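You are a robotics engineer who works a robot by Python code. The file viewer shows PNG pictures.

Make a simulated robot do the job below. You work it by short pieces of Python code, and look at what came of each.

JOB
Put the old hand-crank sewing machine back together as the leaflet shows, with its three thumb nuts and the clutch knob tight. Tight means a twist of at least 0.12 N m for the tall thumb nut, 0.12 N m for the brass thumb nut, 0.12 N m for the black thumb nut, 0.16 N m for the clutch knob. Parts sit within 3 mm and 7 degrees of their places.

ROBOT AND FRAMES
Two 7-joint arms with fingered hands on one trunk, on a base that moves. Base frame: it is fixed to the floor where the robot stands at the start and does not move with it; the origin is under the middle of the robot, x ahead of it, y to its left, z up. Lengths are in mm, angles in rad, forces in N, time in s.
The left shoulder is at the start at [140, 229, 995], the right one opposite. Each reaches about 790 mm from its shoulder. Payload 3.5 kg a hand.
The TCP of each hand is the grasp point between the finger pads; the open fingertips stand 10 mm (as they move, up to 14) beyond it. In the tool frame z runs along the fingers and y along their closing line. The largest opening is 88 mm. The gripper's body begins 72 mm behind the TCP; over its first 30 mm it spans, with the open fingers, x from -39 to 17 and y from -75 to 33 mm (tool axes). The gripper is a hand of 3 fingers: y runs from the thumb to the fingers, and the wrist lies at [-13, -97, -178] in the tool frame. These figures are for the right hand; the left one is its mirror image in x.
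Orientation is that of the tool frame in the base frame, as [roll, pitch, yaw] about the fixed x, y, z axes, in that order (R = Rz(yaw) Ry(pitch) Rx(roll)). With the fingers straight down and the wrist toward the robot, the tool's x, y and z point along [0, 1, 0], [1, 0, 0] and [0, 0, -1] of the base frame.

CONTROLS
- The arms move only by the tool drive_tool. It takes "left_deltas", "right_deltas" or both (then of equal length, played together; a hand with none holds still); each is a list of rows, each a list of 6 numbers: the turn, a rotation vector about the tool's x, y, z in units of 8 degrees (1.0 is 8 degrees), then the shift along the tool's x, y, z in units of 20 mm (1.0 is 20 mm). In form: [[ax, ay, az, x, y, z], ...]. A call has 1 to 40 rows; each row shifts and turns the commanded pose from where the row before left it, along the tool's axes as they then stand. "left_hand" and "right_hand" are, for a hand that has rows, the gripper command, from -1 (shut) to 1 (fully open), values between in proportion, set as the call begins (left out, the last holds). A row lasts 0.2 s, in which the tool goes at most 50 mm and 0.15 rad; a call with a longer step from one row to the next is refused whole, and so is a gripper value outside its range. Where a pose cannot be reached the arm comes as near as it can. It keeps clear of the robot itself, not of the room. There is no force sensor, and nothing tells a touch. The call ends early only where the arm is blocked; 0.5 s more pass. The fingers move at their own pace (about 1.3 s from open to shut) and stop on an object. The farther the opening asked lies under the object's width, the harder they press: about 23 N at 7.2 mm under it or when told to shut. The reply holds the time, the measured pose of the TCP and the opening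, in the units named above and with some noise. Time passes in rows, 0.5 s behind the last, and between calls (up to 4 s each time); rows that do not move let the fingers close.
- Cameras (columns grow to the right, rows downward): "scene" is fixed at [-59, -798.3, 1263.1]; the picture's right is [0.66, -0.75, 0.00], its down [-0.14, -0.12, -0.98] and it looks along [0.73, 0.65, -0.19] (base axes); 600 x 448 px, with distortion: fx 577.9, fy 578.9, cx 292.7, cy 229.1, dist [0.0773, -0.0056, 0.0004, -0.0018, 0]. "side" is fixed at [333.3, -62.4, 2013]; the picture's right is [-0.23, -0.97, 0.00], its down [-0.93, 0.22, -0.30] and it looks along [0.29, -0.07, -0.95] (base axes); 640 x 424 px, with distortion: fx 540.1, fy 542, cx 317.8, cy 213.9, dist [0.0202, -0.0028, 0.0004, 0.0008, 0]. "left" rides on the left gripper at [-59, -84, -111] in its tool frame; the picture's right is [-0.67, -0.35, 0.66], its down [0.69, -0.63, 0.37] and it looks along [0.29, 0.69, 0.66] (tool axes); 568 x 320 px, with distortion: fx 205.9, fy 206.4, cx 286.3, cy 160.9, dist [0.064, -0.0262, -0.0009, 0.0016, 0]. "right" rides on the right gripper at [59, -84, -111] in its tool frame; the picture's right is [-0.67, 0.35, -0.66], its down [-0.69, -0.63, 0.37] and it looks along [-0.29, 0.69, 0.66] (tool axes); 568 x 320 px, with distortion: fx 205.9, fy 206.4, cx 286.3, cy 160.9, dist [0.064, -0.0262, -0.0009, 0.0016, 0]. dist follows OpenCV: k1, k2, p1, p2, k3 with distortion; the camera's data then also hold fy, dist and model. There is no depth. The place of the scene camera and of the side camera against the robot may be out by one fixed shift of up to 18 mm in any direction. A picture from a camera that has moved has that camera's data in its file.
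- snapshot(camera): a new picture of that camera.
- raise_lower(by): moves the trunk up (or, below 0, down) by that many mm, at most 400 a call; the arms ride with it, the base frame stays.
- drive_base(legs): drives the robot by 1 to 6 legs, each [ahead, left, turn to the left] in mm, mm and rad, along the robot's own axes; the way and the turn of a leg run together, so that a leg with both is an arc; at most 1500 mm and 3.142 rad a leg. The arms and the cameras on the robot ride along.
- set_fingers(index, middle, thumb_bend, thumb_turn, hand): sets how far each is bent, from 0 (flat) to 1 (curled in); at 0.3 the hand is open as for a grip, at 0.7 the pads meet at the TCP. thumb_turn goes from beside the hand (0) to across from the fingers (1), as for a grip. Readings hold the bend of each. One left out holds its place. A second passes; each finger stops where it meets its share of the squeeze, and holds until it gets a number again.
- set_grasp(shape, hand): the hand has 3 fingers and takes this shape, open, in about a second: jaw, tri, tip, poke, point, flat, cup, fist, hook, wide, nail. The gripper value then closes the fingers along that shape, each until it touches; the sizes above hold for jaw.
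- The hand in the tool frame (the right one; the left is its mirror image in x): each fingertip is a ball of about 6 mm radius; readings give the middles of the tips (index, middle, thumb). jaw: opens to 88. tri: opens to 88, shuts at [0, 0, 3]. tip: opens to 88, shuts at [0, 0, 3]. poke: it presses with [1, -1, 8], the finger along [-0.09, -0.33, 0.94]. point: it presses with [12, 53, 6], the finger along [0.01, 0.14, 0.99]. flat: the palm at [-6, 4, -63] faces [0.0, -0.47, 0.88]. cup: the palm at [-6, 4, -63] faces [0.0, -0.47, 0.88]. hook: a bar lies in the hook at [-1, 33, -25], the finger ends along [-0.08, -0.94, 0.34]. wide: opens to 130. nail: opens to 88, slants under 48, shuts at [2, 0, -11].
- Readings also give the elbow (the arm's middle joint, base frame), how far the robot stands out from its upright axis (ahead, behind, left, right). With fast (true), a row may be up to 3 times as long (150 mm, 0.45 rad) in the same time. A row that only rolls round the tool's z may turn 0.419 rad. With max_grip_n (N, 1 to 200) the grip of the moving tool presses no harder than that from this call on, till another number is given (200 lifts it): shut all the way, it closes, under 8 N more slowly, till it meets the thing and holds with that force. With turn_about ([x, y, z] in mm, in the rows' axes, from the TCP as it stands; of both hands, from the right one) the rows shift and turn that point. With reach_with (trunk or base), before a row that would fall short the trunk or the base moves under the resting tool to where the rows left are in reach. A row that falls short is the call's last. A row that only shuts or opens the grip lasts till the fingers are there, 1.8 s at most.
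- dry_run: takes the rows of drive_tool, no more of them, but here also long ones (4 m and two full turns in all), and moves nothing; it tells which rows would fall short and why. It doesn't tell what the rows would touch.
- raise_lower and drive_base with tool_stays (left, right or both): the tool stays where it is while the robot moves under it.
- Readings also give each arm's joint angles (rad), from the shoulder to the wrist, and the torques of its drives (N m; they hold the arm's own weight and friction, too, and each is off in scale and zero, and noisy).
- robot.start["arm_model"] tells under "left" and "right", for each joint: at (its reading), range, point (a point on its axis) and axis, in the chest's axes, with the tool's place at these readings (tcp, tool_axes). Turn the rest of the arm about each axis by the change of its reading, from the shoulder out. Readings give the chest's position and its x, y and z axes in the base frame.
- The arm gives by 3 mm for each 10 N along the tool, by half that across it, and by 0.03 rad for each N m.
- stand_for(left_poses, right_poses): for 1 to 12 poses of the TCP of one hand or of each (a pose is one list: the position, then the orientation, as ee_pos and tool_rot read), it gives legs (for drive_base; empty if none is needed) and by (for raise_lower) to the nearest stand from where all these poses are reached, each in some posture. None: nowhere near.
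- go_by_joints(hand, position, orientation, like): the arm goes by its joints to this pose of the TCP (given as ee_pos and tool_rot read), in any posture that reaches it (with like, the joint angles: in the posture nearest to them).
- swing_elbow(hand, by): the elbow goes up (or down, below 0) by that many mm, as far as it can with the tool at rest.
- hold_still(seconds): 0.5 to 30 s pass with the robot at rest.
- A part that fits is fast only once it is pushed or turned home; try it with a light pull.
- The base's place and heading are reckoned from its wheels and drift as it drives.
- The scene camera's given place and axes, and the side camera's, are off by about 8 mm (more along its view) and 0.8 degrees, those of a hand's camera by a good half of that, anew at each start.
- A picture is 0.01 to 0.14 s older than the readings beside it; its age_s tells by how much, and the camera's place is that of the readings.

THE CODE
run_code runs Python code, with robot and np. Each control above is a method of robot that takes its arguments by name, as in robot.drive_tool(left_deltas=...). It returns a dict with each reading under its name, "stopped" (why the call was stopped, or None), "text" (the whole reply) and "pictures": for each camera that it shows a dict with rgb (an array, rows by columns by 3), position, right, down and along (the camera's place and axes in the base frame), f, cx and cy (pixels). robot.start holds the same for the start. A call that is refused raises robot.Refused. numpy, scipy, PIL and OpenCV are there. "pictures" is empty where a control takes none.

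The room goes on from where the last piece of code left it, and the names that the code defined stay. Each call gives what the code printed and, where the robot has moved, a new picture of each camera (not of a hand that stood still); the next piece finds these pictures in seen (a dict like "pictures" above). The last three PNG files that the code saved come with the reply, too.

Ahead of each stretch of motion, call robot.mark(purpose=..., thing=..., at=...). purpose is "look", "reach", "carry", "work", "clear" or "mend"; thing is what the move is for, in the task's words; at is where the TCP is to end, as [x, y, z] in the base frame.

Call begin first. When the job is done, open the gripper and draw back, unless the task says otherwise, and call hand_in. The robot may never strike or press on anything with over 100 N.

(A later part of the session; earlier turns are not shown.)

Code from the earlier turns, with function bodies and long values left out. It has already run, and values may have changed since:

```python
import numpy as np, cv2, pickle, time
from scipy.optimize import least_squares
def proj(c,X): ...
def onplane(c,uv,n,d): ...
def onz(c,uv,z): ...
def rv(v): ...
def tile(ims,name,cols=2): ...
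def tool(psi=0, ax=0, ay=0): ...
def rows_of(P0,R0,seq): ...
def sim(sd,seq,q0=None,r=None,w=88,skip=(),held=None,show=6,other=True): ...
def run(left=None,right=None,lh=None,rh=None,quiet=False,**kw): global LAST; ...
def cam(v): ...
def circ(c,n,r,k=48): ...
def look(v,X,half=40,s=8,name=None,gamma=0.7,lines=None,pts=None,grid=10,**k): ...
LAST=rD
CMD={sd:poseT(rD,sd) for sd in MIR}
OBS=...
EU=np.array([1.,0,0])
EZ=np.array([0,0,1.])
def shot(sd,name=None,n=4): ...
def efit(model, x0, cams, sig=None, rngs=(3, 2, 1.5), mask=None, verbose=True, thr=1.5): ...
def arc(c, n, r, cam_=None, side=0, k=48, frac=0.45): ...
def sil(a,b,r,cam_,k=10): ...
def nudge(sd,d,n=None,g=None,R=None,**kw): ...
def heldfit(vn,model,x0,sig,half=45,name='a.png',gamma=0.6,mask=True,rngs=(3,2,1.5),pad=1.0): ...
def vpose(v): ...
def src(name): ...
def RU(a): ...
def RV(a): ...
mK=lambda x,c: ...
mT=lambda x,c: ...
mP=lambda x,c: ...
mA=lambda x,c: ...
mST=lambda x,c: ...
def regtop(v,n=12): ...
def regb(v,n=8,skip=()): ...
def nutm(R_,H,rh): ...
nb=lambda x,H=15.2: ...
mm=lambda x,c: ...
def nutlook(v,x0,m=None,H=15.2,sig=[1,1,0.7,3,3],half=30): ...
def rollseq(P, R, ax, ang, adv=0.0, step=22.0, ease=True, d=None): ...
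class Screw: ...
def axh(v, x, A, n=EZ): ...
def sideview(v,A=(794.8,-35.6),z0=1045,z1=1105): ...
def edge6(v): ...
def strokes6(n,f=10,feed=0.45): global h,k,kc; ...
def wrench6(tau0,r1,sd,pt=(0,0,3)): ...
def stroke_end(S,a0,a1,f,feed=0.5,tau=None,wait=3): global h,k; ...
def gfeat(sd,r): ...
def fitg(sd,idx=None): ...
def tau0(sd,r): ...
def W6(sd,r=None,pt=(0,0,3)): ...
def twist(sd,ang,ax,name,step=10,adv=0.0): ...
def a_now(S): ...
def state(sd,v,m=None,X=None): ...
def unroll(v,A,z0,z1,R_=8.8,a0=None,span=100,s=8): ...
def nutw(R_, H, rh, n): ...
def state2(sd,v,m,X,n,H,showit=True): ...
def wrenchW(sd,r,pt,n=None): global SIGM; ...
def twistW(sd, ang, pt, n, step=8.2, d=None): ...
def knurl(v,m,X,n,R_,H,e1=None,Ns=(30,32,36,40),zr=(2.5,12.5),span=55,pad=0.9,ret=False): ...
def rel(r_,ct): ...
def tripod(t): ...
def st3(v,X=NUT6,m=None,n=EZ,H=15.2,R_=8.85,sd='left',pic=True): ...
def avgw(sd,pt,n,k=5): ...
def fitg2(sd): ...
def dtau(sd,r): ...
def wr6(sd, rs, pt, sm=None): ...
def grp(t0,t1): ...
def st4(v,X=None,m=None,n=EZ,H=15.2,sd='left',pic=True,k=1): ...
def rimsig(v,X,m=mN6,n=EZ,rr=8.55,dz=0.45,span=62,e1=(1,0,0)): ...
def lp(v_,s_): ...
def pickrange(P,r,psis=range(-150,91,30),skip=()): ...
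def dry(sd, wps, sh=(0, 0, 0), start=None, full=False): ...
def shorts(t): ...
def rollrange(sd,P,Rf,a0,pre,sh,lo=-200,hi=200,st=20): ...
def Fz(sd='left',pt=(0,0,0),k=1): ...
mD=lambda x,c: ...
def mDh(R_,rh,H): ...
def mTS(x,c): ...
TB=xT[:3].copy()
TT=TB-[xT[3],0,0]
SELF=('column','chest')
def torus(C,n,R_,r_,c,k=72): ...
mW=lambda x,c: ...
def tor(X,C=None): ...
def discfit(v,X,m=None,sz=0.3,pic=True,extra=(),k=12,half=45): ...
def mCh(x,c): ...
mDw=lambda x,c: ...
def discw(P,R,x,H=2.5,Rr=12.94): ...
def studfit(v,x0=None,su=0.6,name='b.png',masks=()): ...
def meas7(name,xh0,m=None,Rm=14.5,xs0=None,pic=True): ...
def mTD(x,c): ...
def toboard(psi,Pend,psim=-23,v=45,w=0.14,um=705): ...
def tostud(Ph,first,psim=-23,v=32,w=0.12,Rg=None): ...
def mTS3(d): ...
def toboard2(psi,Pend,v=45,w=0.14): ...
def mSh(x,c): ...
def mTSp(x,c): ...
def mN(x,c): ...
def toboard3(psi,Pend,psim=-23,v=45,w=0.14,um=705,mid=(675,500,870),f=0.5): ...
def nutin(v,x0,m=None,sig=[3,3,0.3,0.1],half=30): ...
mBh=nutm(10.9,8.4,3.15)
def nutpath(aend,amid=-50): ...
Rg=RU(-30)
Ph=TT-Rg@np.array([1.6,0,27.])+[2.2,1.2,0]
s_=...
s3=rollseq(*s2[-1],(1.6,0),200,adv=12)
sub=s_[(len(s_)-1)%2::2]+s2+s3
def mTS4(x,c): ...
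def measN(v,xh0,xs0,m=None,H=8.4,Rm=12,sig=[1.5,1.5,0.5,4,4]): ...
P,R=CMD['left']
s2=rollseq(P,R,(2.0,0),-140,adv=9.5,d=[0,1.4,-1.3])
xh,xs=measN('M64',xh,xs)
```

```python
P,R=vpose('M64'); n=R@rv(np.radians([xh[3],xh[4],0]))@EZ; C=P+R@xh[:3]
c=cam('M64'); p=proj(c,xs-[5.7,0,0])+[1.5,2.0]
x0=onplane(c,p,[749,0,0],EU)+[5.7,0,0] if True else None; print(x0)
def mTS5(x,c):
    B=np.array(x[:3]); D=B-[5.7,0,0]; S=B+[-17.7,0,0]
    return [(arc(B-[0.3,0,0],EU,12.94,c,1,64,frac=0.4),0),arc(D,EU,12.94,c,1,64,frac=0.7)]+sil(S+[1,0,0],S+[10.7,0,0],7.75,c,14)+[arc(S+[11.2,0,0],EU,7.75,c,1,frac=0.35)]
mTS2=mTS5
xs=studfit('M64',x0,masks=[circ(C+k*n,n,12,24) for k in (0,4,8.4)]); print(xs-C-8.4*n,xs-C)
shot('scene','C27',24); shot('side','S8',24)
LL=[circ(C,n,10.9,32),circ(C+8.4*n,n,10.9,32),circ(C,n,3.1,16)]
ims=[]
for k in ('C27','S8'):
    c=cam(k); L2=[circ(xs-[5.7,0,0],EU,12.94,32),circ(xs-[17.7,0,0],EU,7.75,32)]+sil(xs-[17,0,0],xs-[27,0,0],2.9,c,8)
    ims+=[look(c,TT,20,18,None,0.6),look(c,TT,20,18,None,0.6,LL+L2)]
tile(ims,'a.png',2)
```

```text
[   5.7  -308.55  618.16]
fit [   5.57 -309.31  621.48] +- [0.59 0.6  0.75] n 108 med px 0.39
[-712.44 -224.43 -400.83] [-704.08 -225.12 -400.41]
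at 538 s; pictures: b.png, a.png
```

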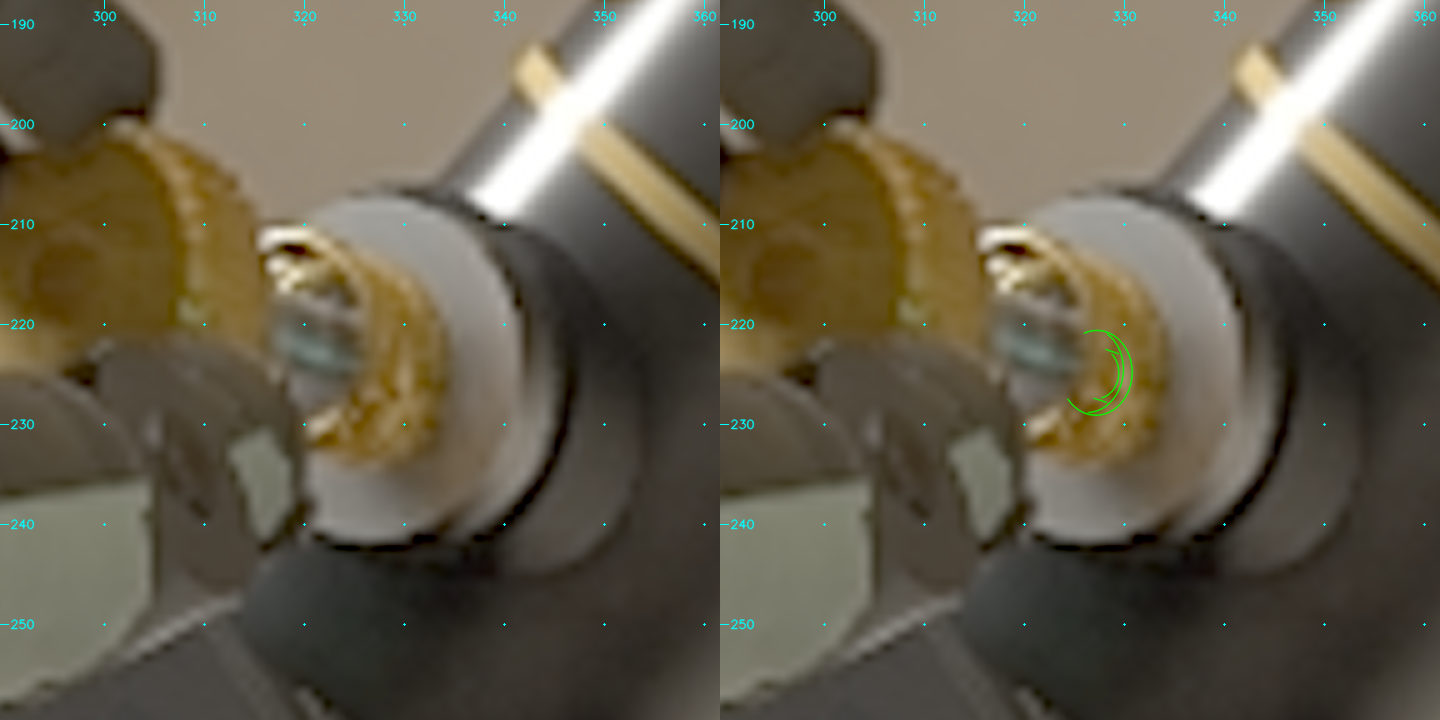

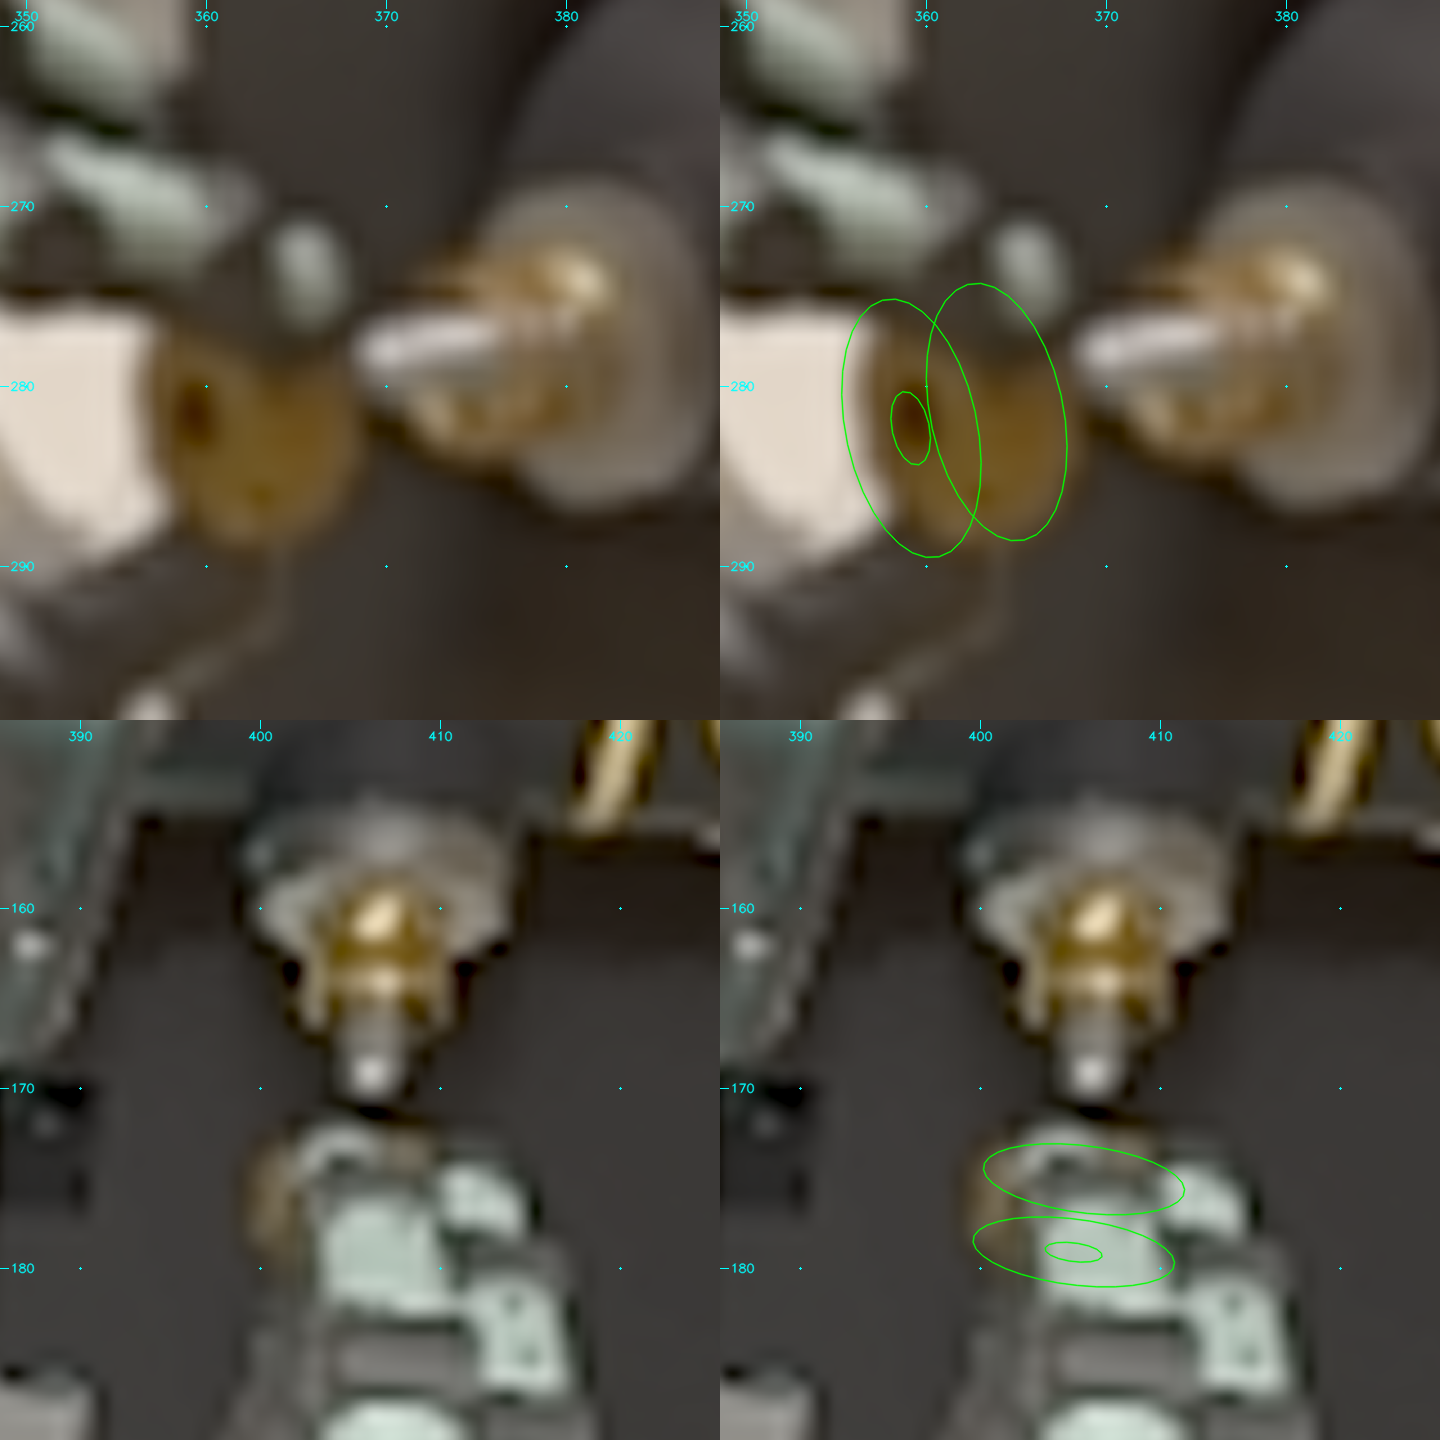

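```python
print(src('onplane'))
def ray_u(c,p,u):
    a=onz(c,np.array(p,float),c['position'][2]+100); d=a-c['position']
    if d@c['along']<0: d=-d
    return c['position']+d*(u-c['position'][0])/d[0]
c=cam('M64'); p=proj(c,np.array([754.93-5.7,-85.06,1025.56]))+[1.5,2.0]
for uu in (754.7,753.0):
    x0=ray_u(c,p,uu-5.7)+[5.7,0,0]
    xs=studfit('M64',x0,su=0.3,masks=[circ(C+k*n,n,12,24) for k in (0,4,8.4)]); print(uu,'mouth',xs-C-8.4*n,'top',xs-C)
x0=ray_u(c,p,753.5-5.7)+[5.7,0,0]
xs=studfit('M64',x0,su=3,masks=[circ(C+k*n,n,12,24) for k in (0,4,8.4)]); print('free','mouth',xs-C-8.4*n,'top',xs-C)
```

```text
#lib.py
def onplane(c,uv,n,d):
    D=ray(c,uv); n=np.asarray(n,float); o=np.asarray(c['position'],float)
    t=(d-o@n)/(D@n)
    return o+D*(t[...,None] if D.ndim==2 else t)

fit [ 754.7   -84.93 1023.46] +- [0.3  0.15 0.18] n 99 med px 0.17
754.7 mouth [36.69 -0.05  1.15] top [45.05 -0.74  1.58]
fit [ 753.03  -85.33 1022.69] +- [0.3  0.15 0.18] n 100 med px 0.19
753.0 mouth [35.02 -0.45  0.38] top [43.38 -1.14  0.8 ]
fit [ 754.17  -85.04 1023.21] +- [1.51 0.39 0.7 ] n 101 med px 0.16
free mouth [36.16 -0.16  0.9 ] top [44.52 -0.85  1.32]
at 538 s; pictures: b.png
```

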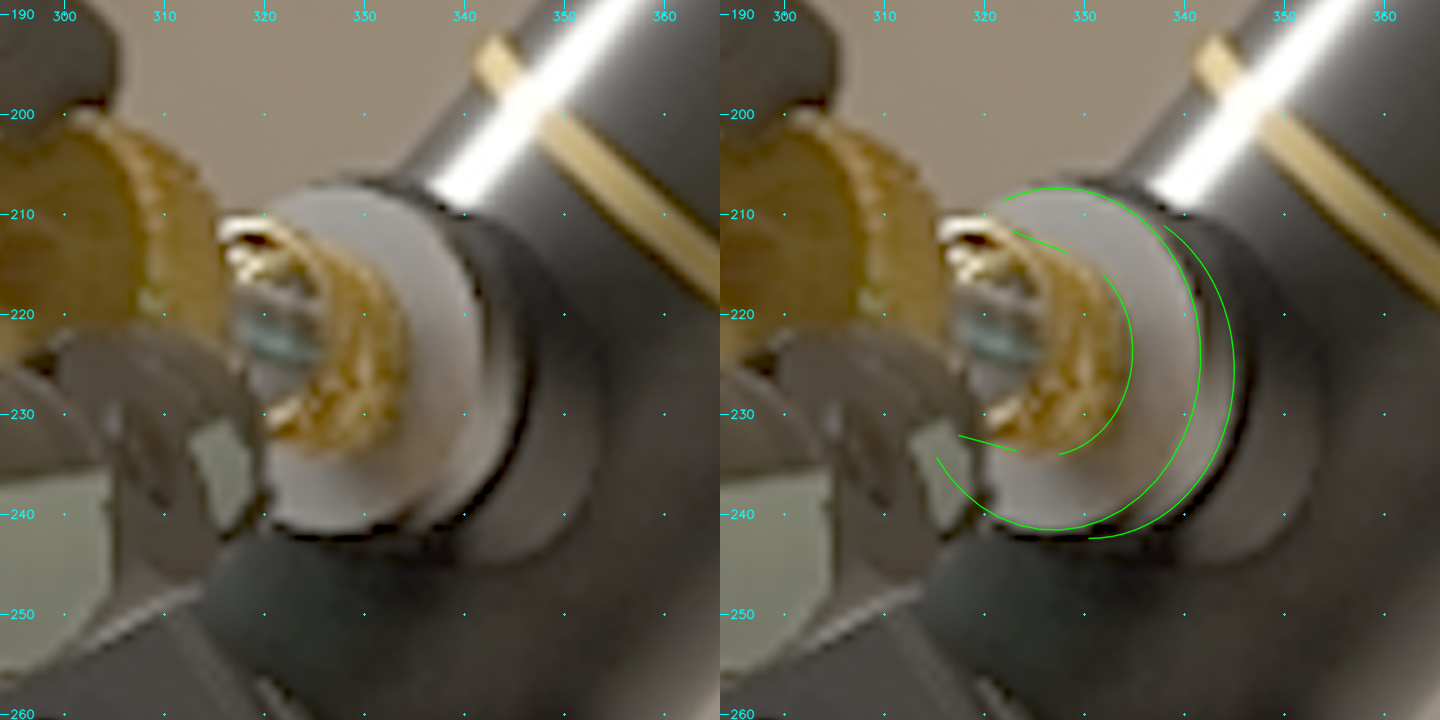

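```python
def mNw(n):
    def m(x,c):
        C=np.array(x[:3]); return [circ(C,n,3.1,16),arc(C,n,10.4,c,-1,frac=0.4),arc(C+8.4*n,n,10.7,c,1,frac=0.4)]+sil(C+1.2*n,C+8*n,10.9,c,10)
    return m
def mStF(x,c):
    B=np.array(x[:3]); T=B-[27,0,0]; D=B-[5.7,0,0]; S=B+[-17.7,0,0]
    return [arc(B-[0.3,0,0],EU,12.94,c,1,64,frac=0.45),arc(D,EU,12.94,c,-1,64,frac=0.45),arc(T+[0.2,0,0],EU,2.2,c,-1,16)]+sil(S+[1,0,0],S+[10.7,0,0],7.75,c,14)+sil(S-[1,0,0],T+[1.5,0,0],2.9,c,12)
res={}; ims=[]
for k in ('C27','S8'):
    c=cam(k); xb=efit(mStF,TB,[c],[1.5,1.5,1.5],(1.5,1.2),thr=0.8)
    xn_=efit(mNw(n),C+[1.5,0.8,0.3],[c],[1.5,1.5,1.5],(1.5,1.2),thr=0.8)
    d=(xb-xn_); print(k,d,'right',c['right'].round(2),(d@c['right']).round(2),'down',c['down'].round(2),(d@c['down']).round(2))
    for t_ in ([45.05,-0.74,1.58],[43.38,-1.14,0.8]): print('   hand says',np.round([np.array(t_)@c['right'],np.array(t_)@c['down']],2),'px',(proj(c,xb)-proj(c,xn_)).round(2),(proj(c,xb)-proj(c,xb-t_)).round(2))
    ims+=[look(c,TT,20,18,None,0.6,mStF(xb,c)+mNw(n)(xn_,c))]
tile(ims,'a.png',2)
```

```text
fit [ 754.42  -85.51 1024.39] +- [0.95 1.12 0.44] n 121 med px 0.20
fit [ 711.12  -83.32 1022.51] +- [0.9  1.15 0.5 ] n 74 med px 0.16
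C27 [43.3  -2.19  1.88] right [ 0.86 -0.51  0.01] 38.48 down [-0.09 -0.17 -0.98] -5.35
   hand says [39.25 -5.46] px [23.52 -4.58] [23.87 -4.78]
   hand says [38.01 -4.48] px [23.52 -4.58] [23.12 -4.07]
fit [ 754.99  -84.9  1024.78] +- [0.68 0.32 1.37] n 124 med px 0.17
fit [ 711.03  -83.85 1022.14] +- [0.67 0.59 1.39] n 69 med px 0.28
S8 [43.96 -1.04  2.65] right [ 0.09 -1.    0.01] 5.01 down [-0.95 -0.09 -0.29] -42.53
   hand says [  4.8  -43.28] px [  1.71 -21.24] [  1.49 -21.58]
   hand says [  5.05 -41.43] px [  1.71 -21.24] [  1.59 -20.62]
at 538 s; pictures: a.png
```

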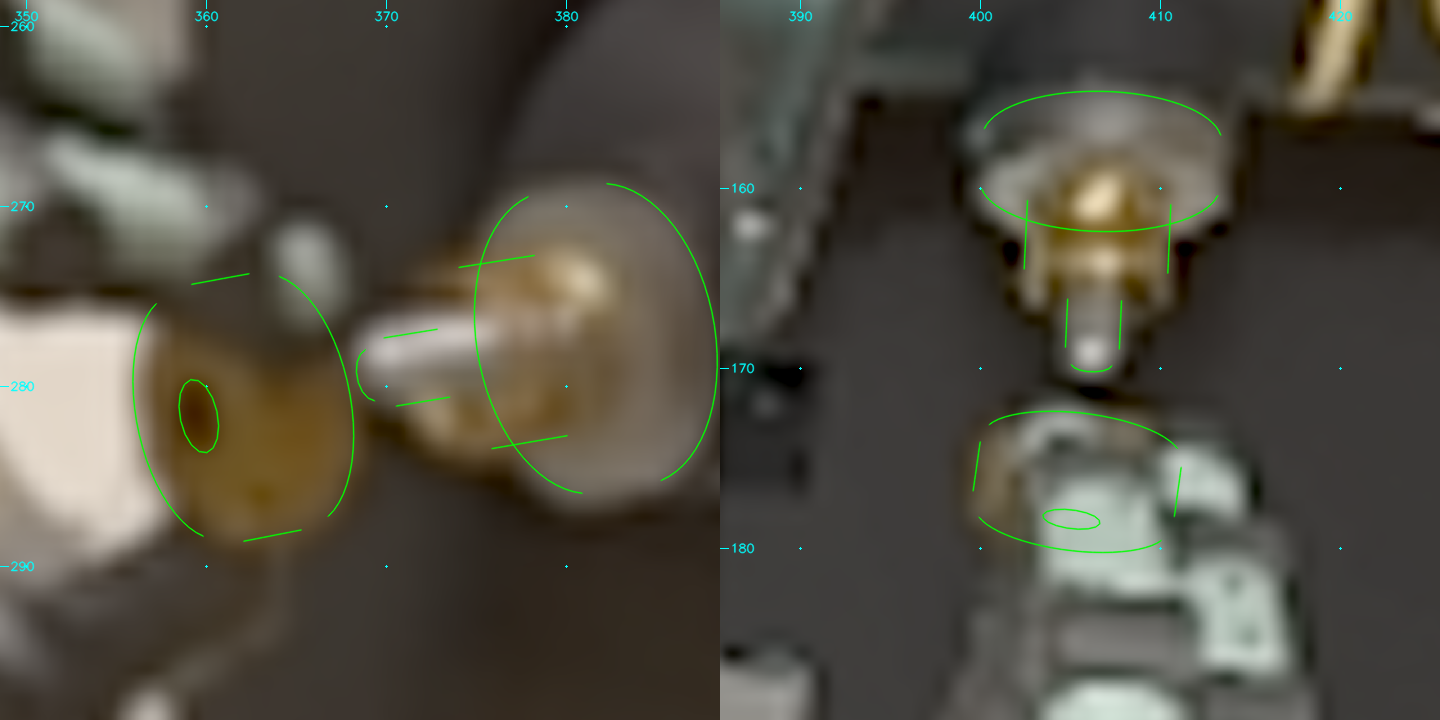

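```python
r=nudge('left',[7,-0.5,0.9],n=2)
def measN2(v,xh0,m=None,H=8.4,Rm=12,sig=[1,1,0.4,2,2],du=-0.7,x0=None):
    shot('left',v,16); xh=heldfit(v,m or mBh,xh0,sig,half=30)
    P,R=vpose(v); n=R@rv(np.radians([xh[3],xh[4],0]))@EZ; C=P+R@xh[:3]
    xs=studfit(v,x0,su=0.4,masks=[circ(C+k*n,n,Rm,24) for k in (0,H/2,H)]); print('stud - nut mouth',(xs-C-H*n).round(2),'stud - nut top',(xs-C).round(2),LAST['left_fingertips']); return xh,xs,C,n
def fixed7(C,n,tag,k=16):
    out=[]; ims=[]
    for cn in ('scene','side'):
        shot(cn,tag+cn,k); c=cam(tag+cn); xb=efit(mStF,TB,[c],[1.5,1.5,1.5],(1.5,1.2),thr=0.8,verbose=False)
        xn_=efit(mNw(n),C,[c],[1.5,1.5,1.5],(1.5,1.2),thr=0.8,verbose=False); out.append((c,xb,xn_)); ims+=[look(c,TT,20,18,None,0.6,mStF(xb,c)+mNw(n)(xn_,c))]
    s=least_squares(lambda d:np.concatenate([proj(c,xb)-proj(c,xn_)-(proj(c,TB)-proj(c,TB-d)) for c,xb,xn_ in out]),TB-C); print('fixed cams: stud - nut top',s.x.round(2),s.fun.round(2)); tile(ims,'c.png',2); return s.x
xh,xs,C,n=measN2('M65',[2.5,-0.8,1.65,-3,-2.5],x0=np.array([754.0,-85.1,1023.1]))
fixed7(C+(TB-xs),n,'F1')
```

```text
NOTE ["left joints allow a turn about the tool's z of: [2.967, -0.349]"]
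left P [ 715.7  -88.4 1025.2] err [-3.7 -2.8  1.1] rot [ 0.1  0.2 -0.4] w 13.7 q [ 0.6   0.01 -1.25  1.6  -1.26 -1.57  1.84] elb [496. 230. 922.] stop None
M65 ee-cmd [-3.7 -2.8  1.1] cam-cmd [-2.6  0.1 -1.3] rot [ 0.17  0.38 -0.47]
fit [ 2.72 -1.02  1.65 -3.16 -3.  ] +- [0.27 0.4  0.38 1.92 1.76] n 34 med px 0.31
fit [ 754.    -86.12 1023.5 ] +- [0.39 0.17 0.24] n 90 med px 0.23
stud - nut mouth [27.69 -1.42 -0.31] stud - nut top [36.07 -2.    0.02] [[-5.2, 12.2, 3.5], [10.0, 11.6, 3.0], [0.1, -15.2, 2.6]]
fixed cams: stud - nut top [37.11 -2.06  0.44] [-0.  0.  0. -0.]
at 539 s; pictures: scene, left, side, a.png, b.png, c.png
```

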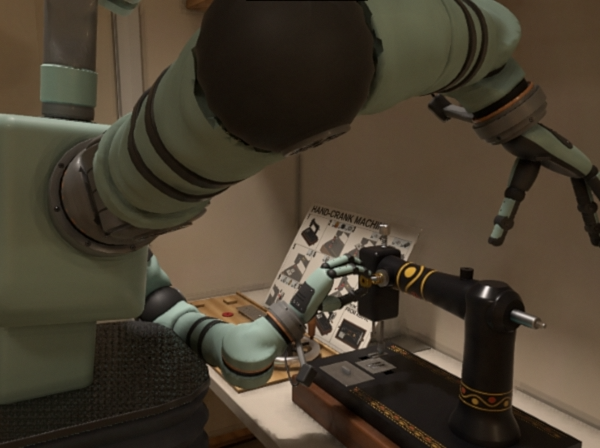

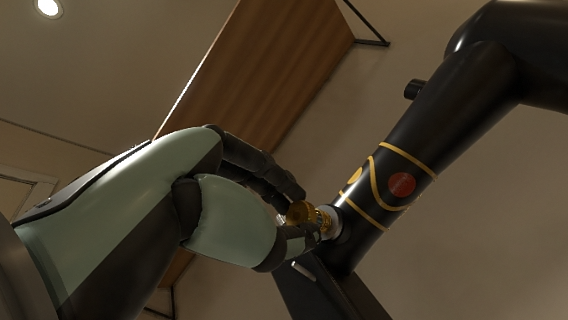

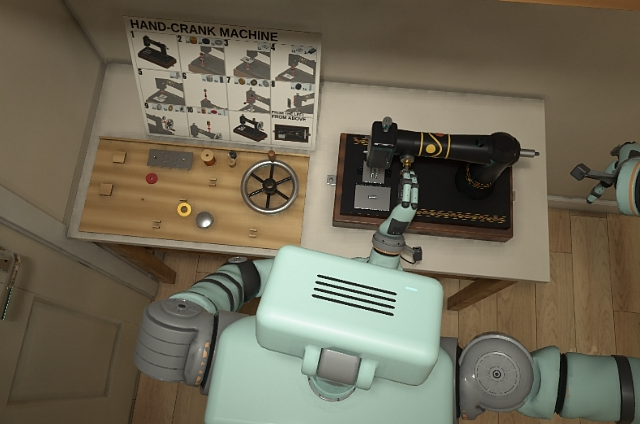

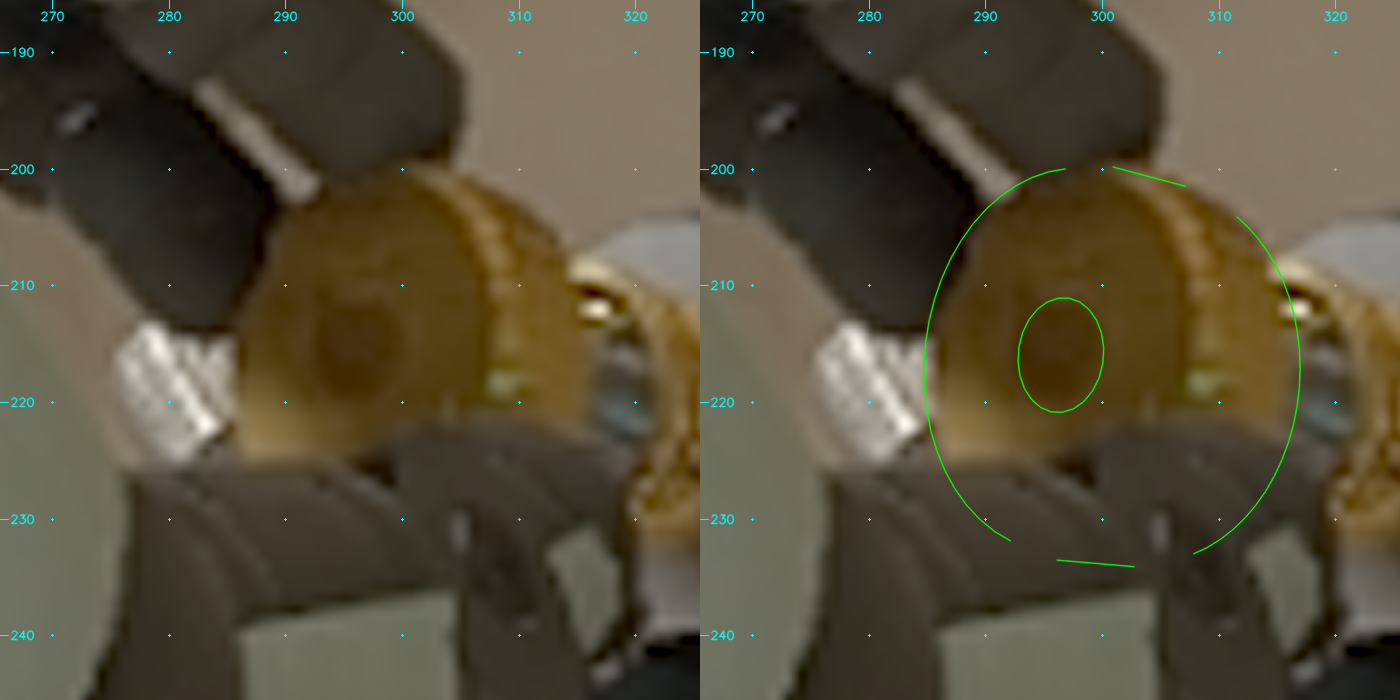

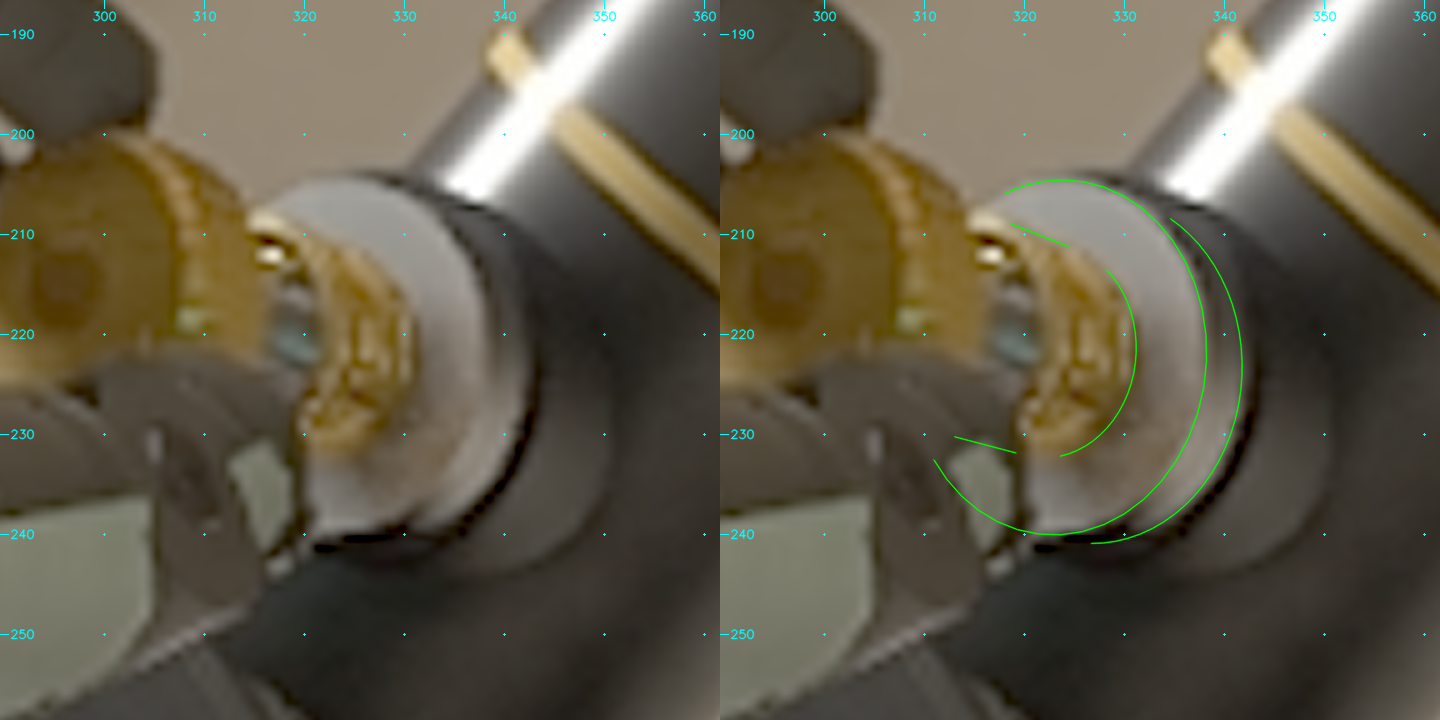

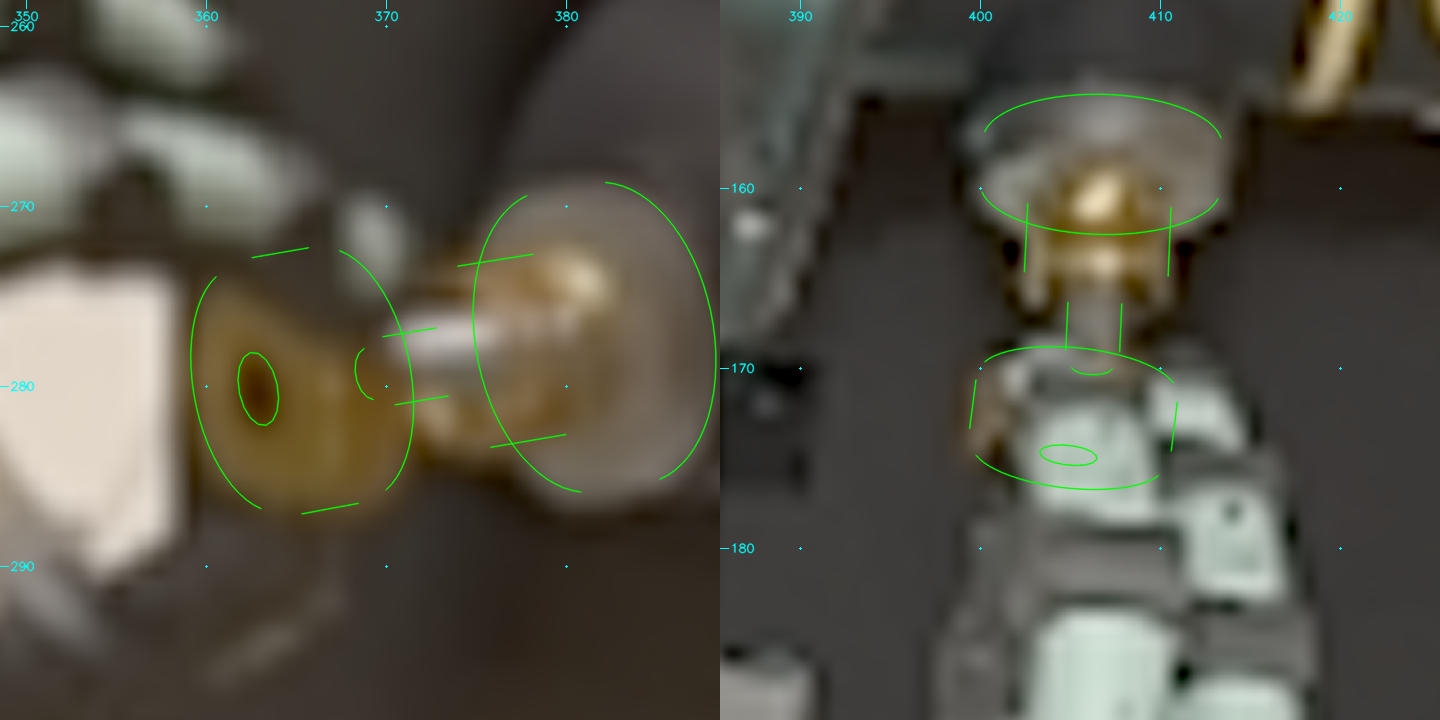

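```python
P,R=CMD['left']
r=run(left=[(P+[0.2,-1.5,0.0],R),(P+[2.5,-1.5,0],R),(P+[5,-1.5,0],R)]); print(Fz())
xh,xs,C,n=measN2('M66',xh,x0=np.array([754.3,-85.5,1023.5]))
fixed7(C+(TB-xs),n,'F2')
```

```text
NOTE ["left joints allow a turn about the tool's z of: [3.142, -0.349]"]
left P [ 719.2  -87.7 1024.1] err [-5.2 -0.6 -0. ] rot [ 0.2  0.2 -0.6] w 14.1 q [ 0.61  0.01 -1.24  1.59 -1.26 -1.56  1.84] elb [502. 231. 923.] stop None
[0.4 0.  0.8]
M66 ee-cmd [-5.2 -0.6 -0. ] cam-cmd [-4.6 -1.1 -1.1] rot [ 0.11  0.2  -0.47]
fit [ 2.77 -0.34  1.57 -3.31 -2.4 ] +- [0.26 0.37 0.38 1.89 1.8 ] n 32 med px 0.23
fit [ 754.27  -85.36 1023.7 ] +- [0.39 0.19 0.24] n 77 med px 0.26
stud - nut mouth [24.76  0.33 -0.42] stud - nut top [33.14 -0.17 -0.03] [[-5.2, 12.2, 3.5], [10.0, 11.6, 3.0], [0.1, -15.2, 2.6]]
fixed cams: stud - nut top [34.1   0.13 -0.17] [-0.03  0.01  0.03 -0.04]
at 540 s; pictures: scene, left, side, a.png, b.png, c.png
```

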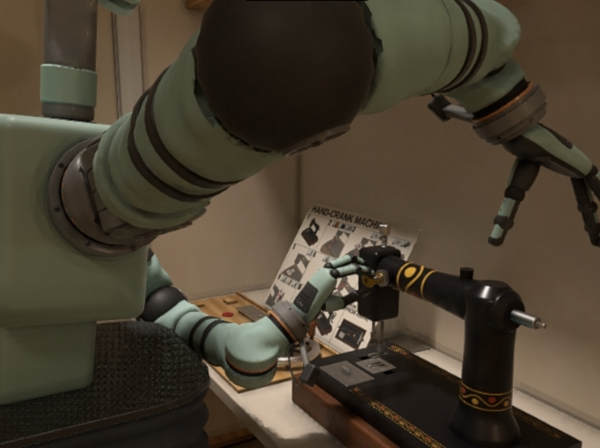

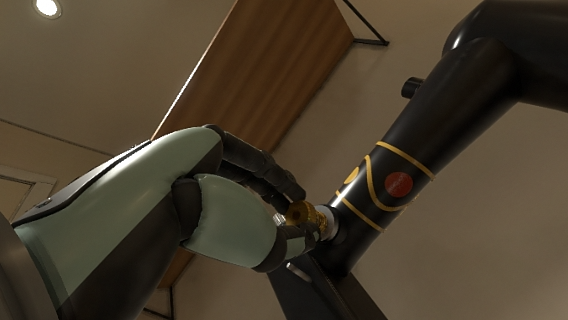

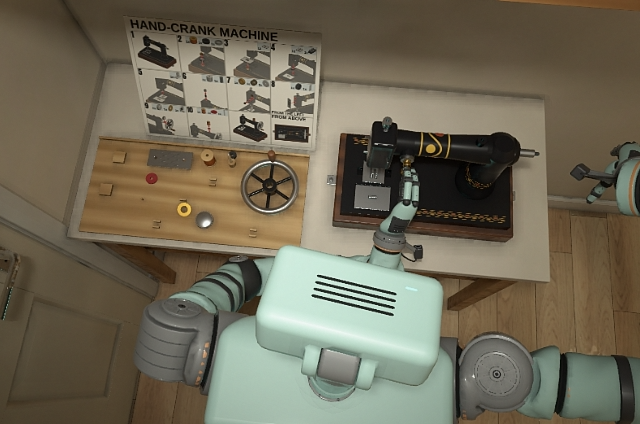

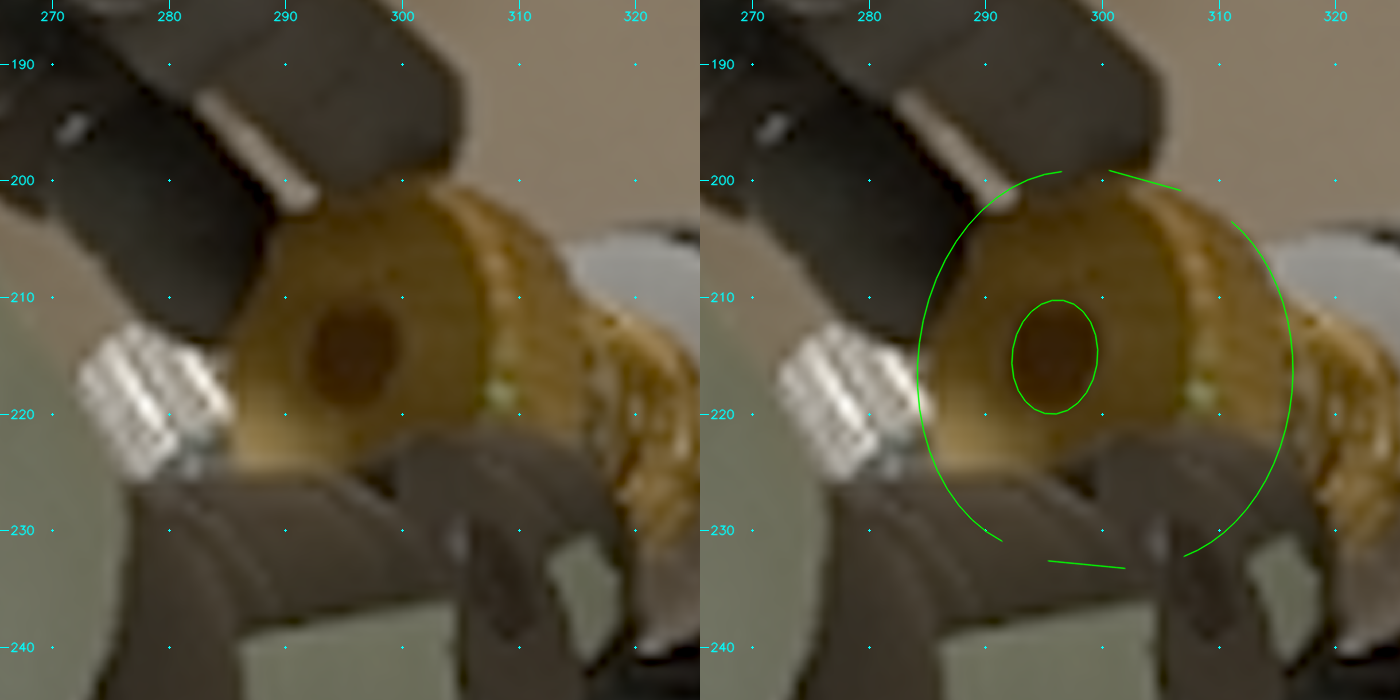

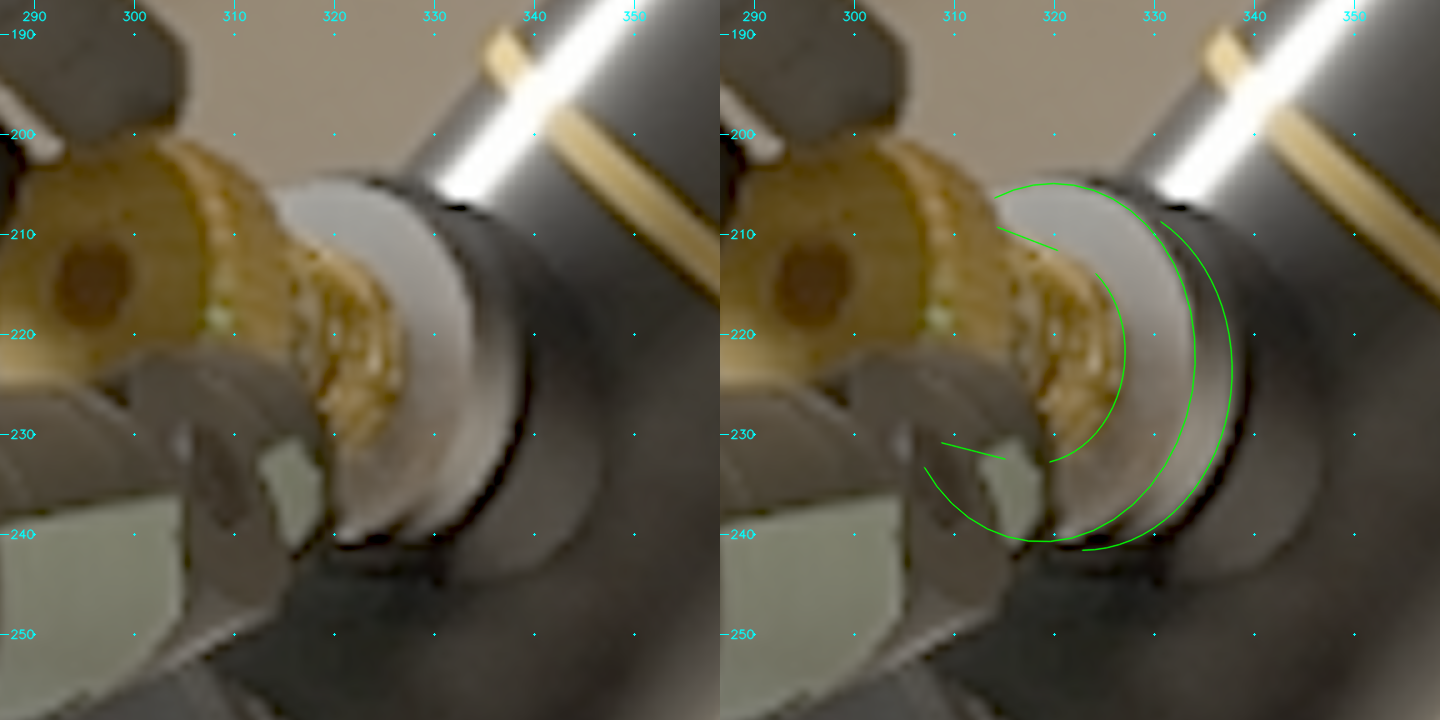

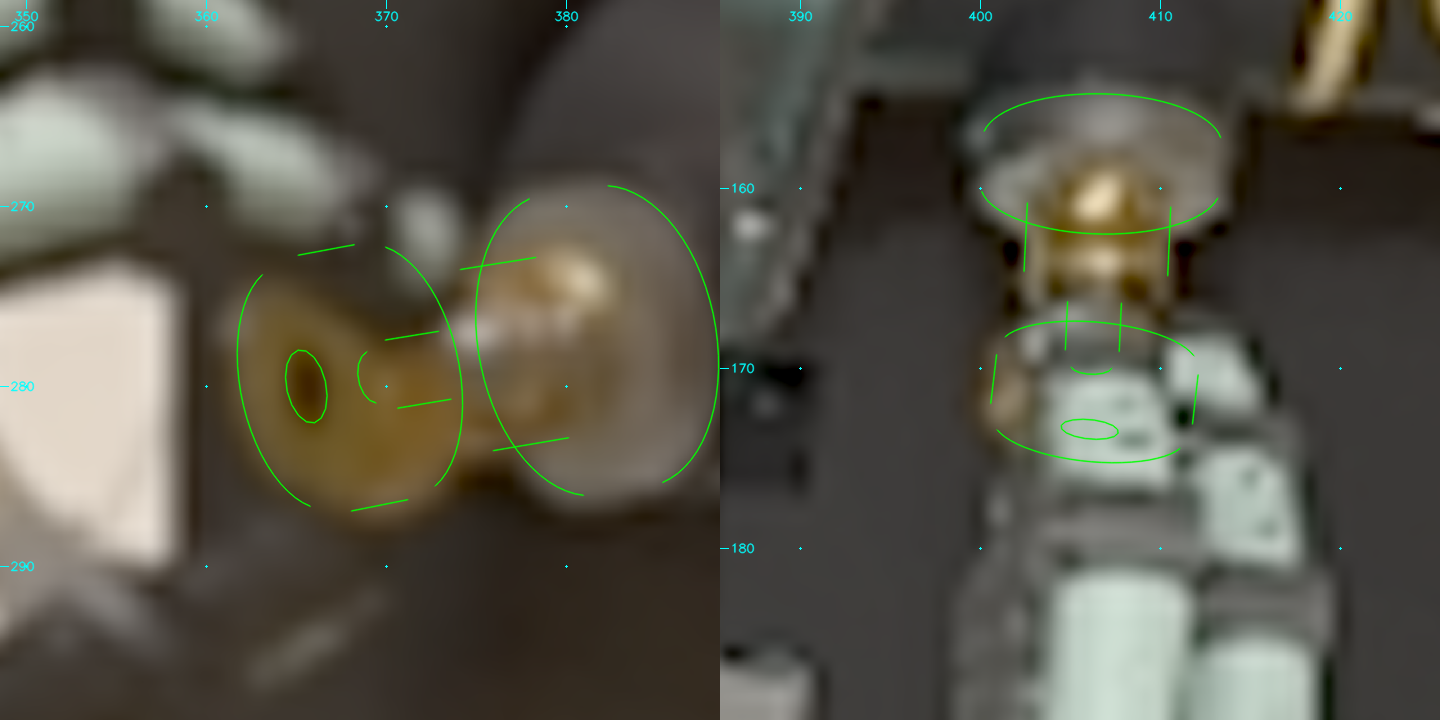

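```python
P,R=CMD['left']
r=run(left=[(P+[2,0,0],R),(P+[4.2,0,0],R)]); print(Fz())
xh,xs,C,n=measN2('M67',xh,x0=np.array([754.3,-85.5,1023.5]))
fixed7(C+(TB-xs),n,'F3')
```

```text
NOTE ["left joints allow a turn about the tool's z of: [3.665, -0.349]"]
left P [ 724.   -88.3 1025.8] err [-4.6 -1.2  1.7] rot [ 0.2  0.1 -0.4] w 13.5 q [ 0.62  0.   -1.23  1.57 -1.26 -1.55  1.85] elb [503. 231. 924.] stop None
[-4.   0.6  1.4]
M67 ee-cmd [-4.6 -1.2  1.7] cam-cmd [-4.5 -1.2 -1.5] rot [ 0.13  0.14 -0.49]
fit [ 3.56  0.55  1.43 -3.49 -1.6 ] +- [0.25 0.33 0.38 1.91 1.76] n 28 med px 0.14
fit [ 754.28  -85.67 1023.54] +- [0.39 0.19 0.24] n 76 med px 0.15
stud - nut mouth [20.39 -0.35 -2.27] stud - nut top [28.76 -0.75 -1.82] [[-4.9, 12.3, 5.0], [10.0, 12.7, 2.7], [1.0, -14.9, 2.7]]
fixed cams: stud - nut top [29.57 -0.88 -1.55] [ 0.31 -0.13 -0.24  0.35]
at 541 s; pictures: scene, left, side, a.png, b.png, c.png
```

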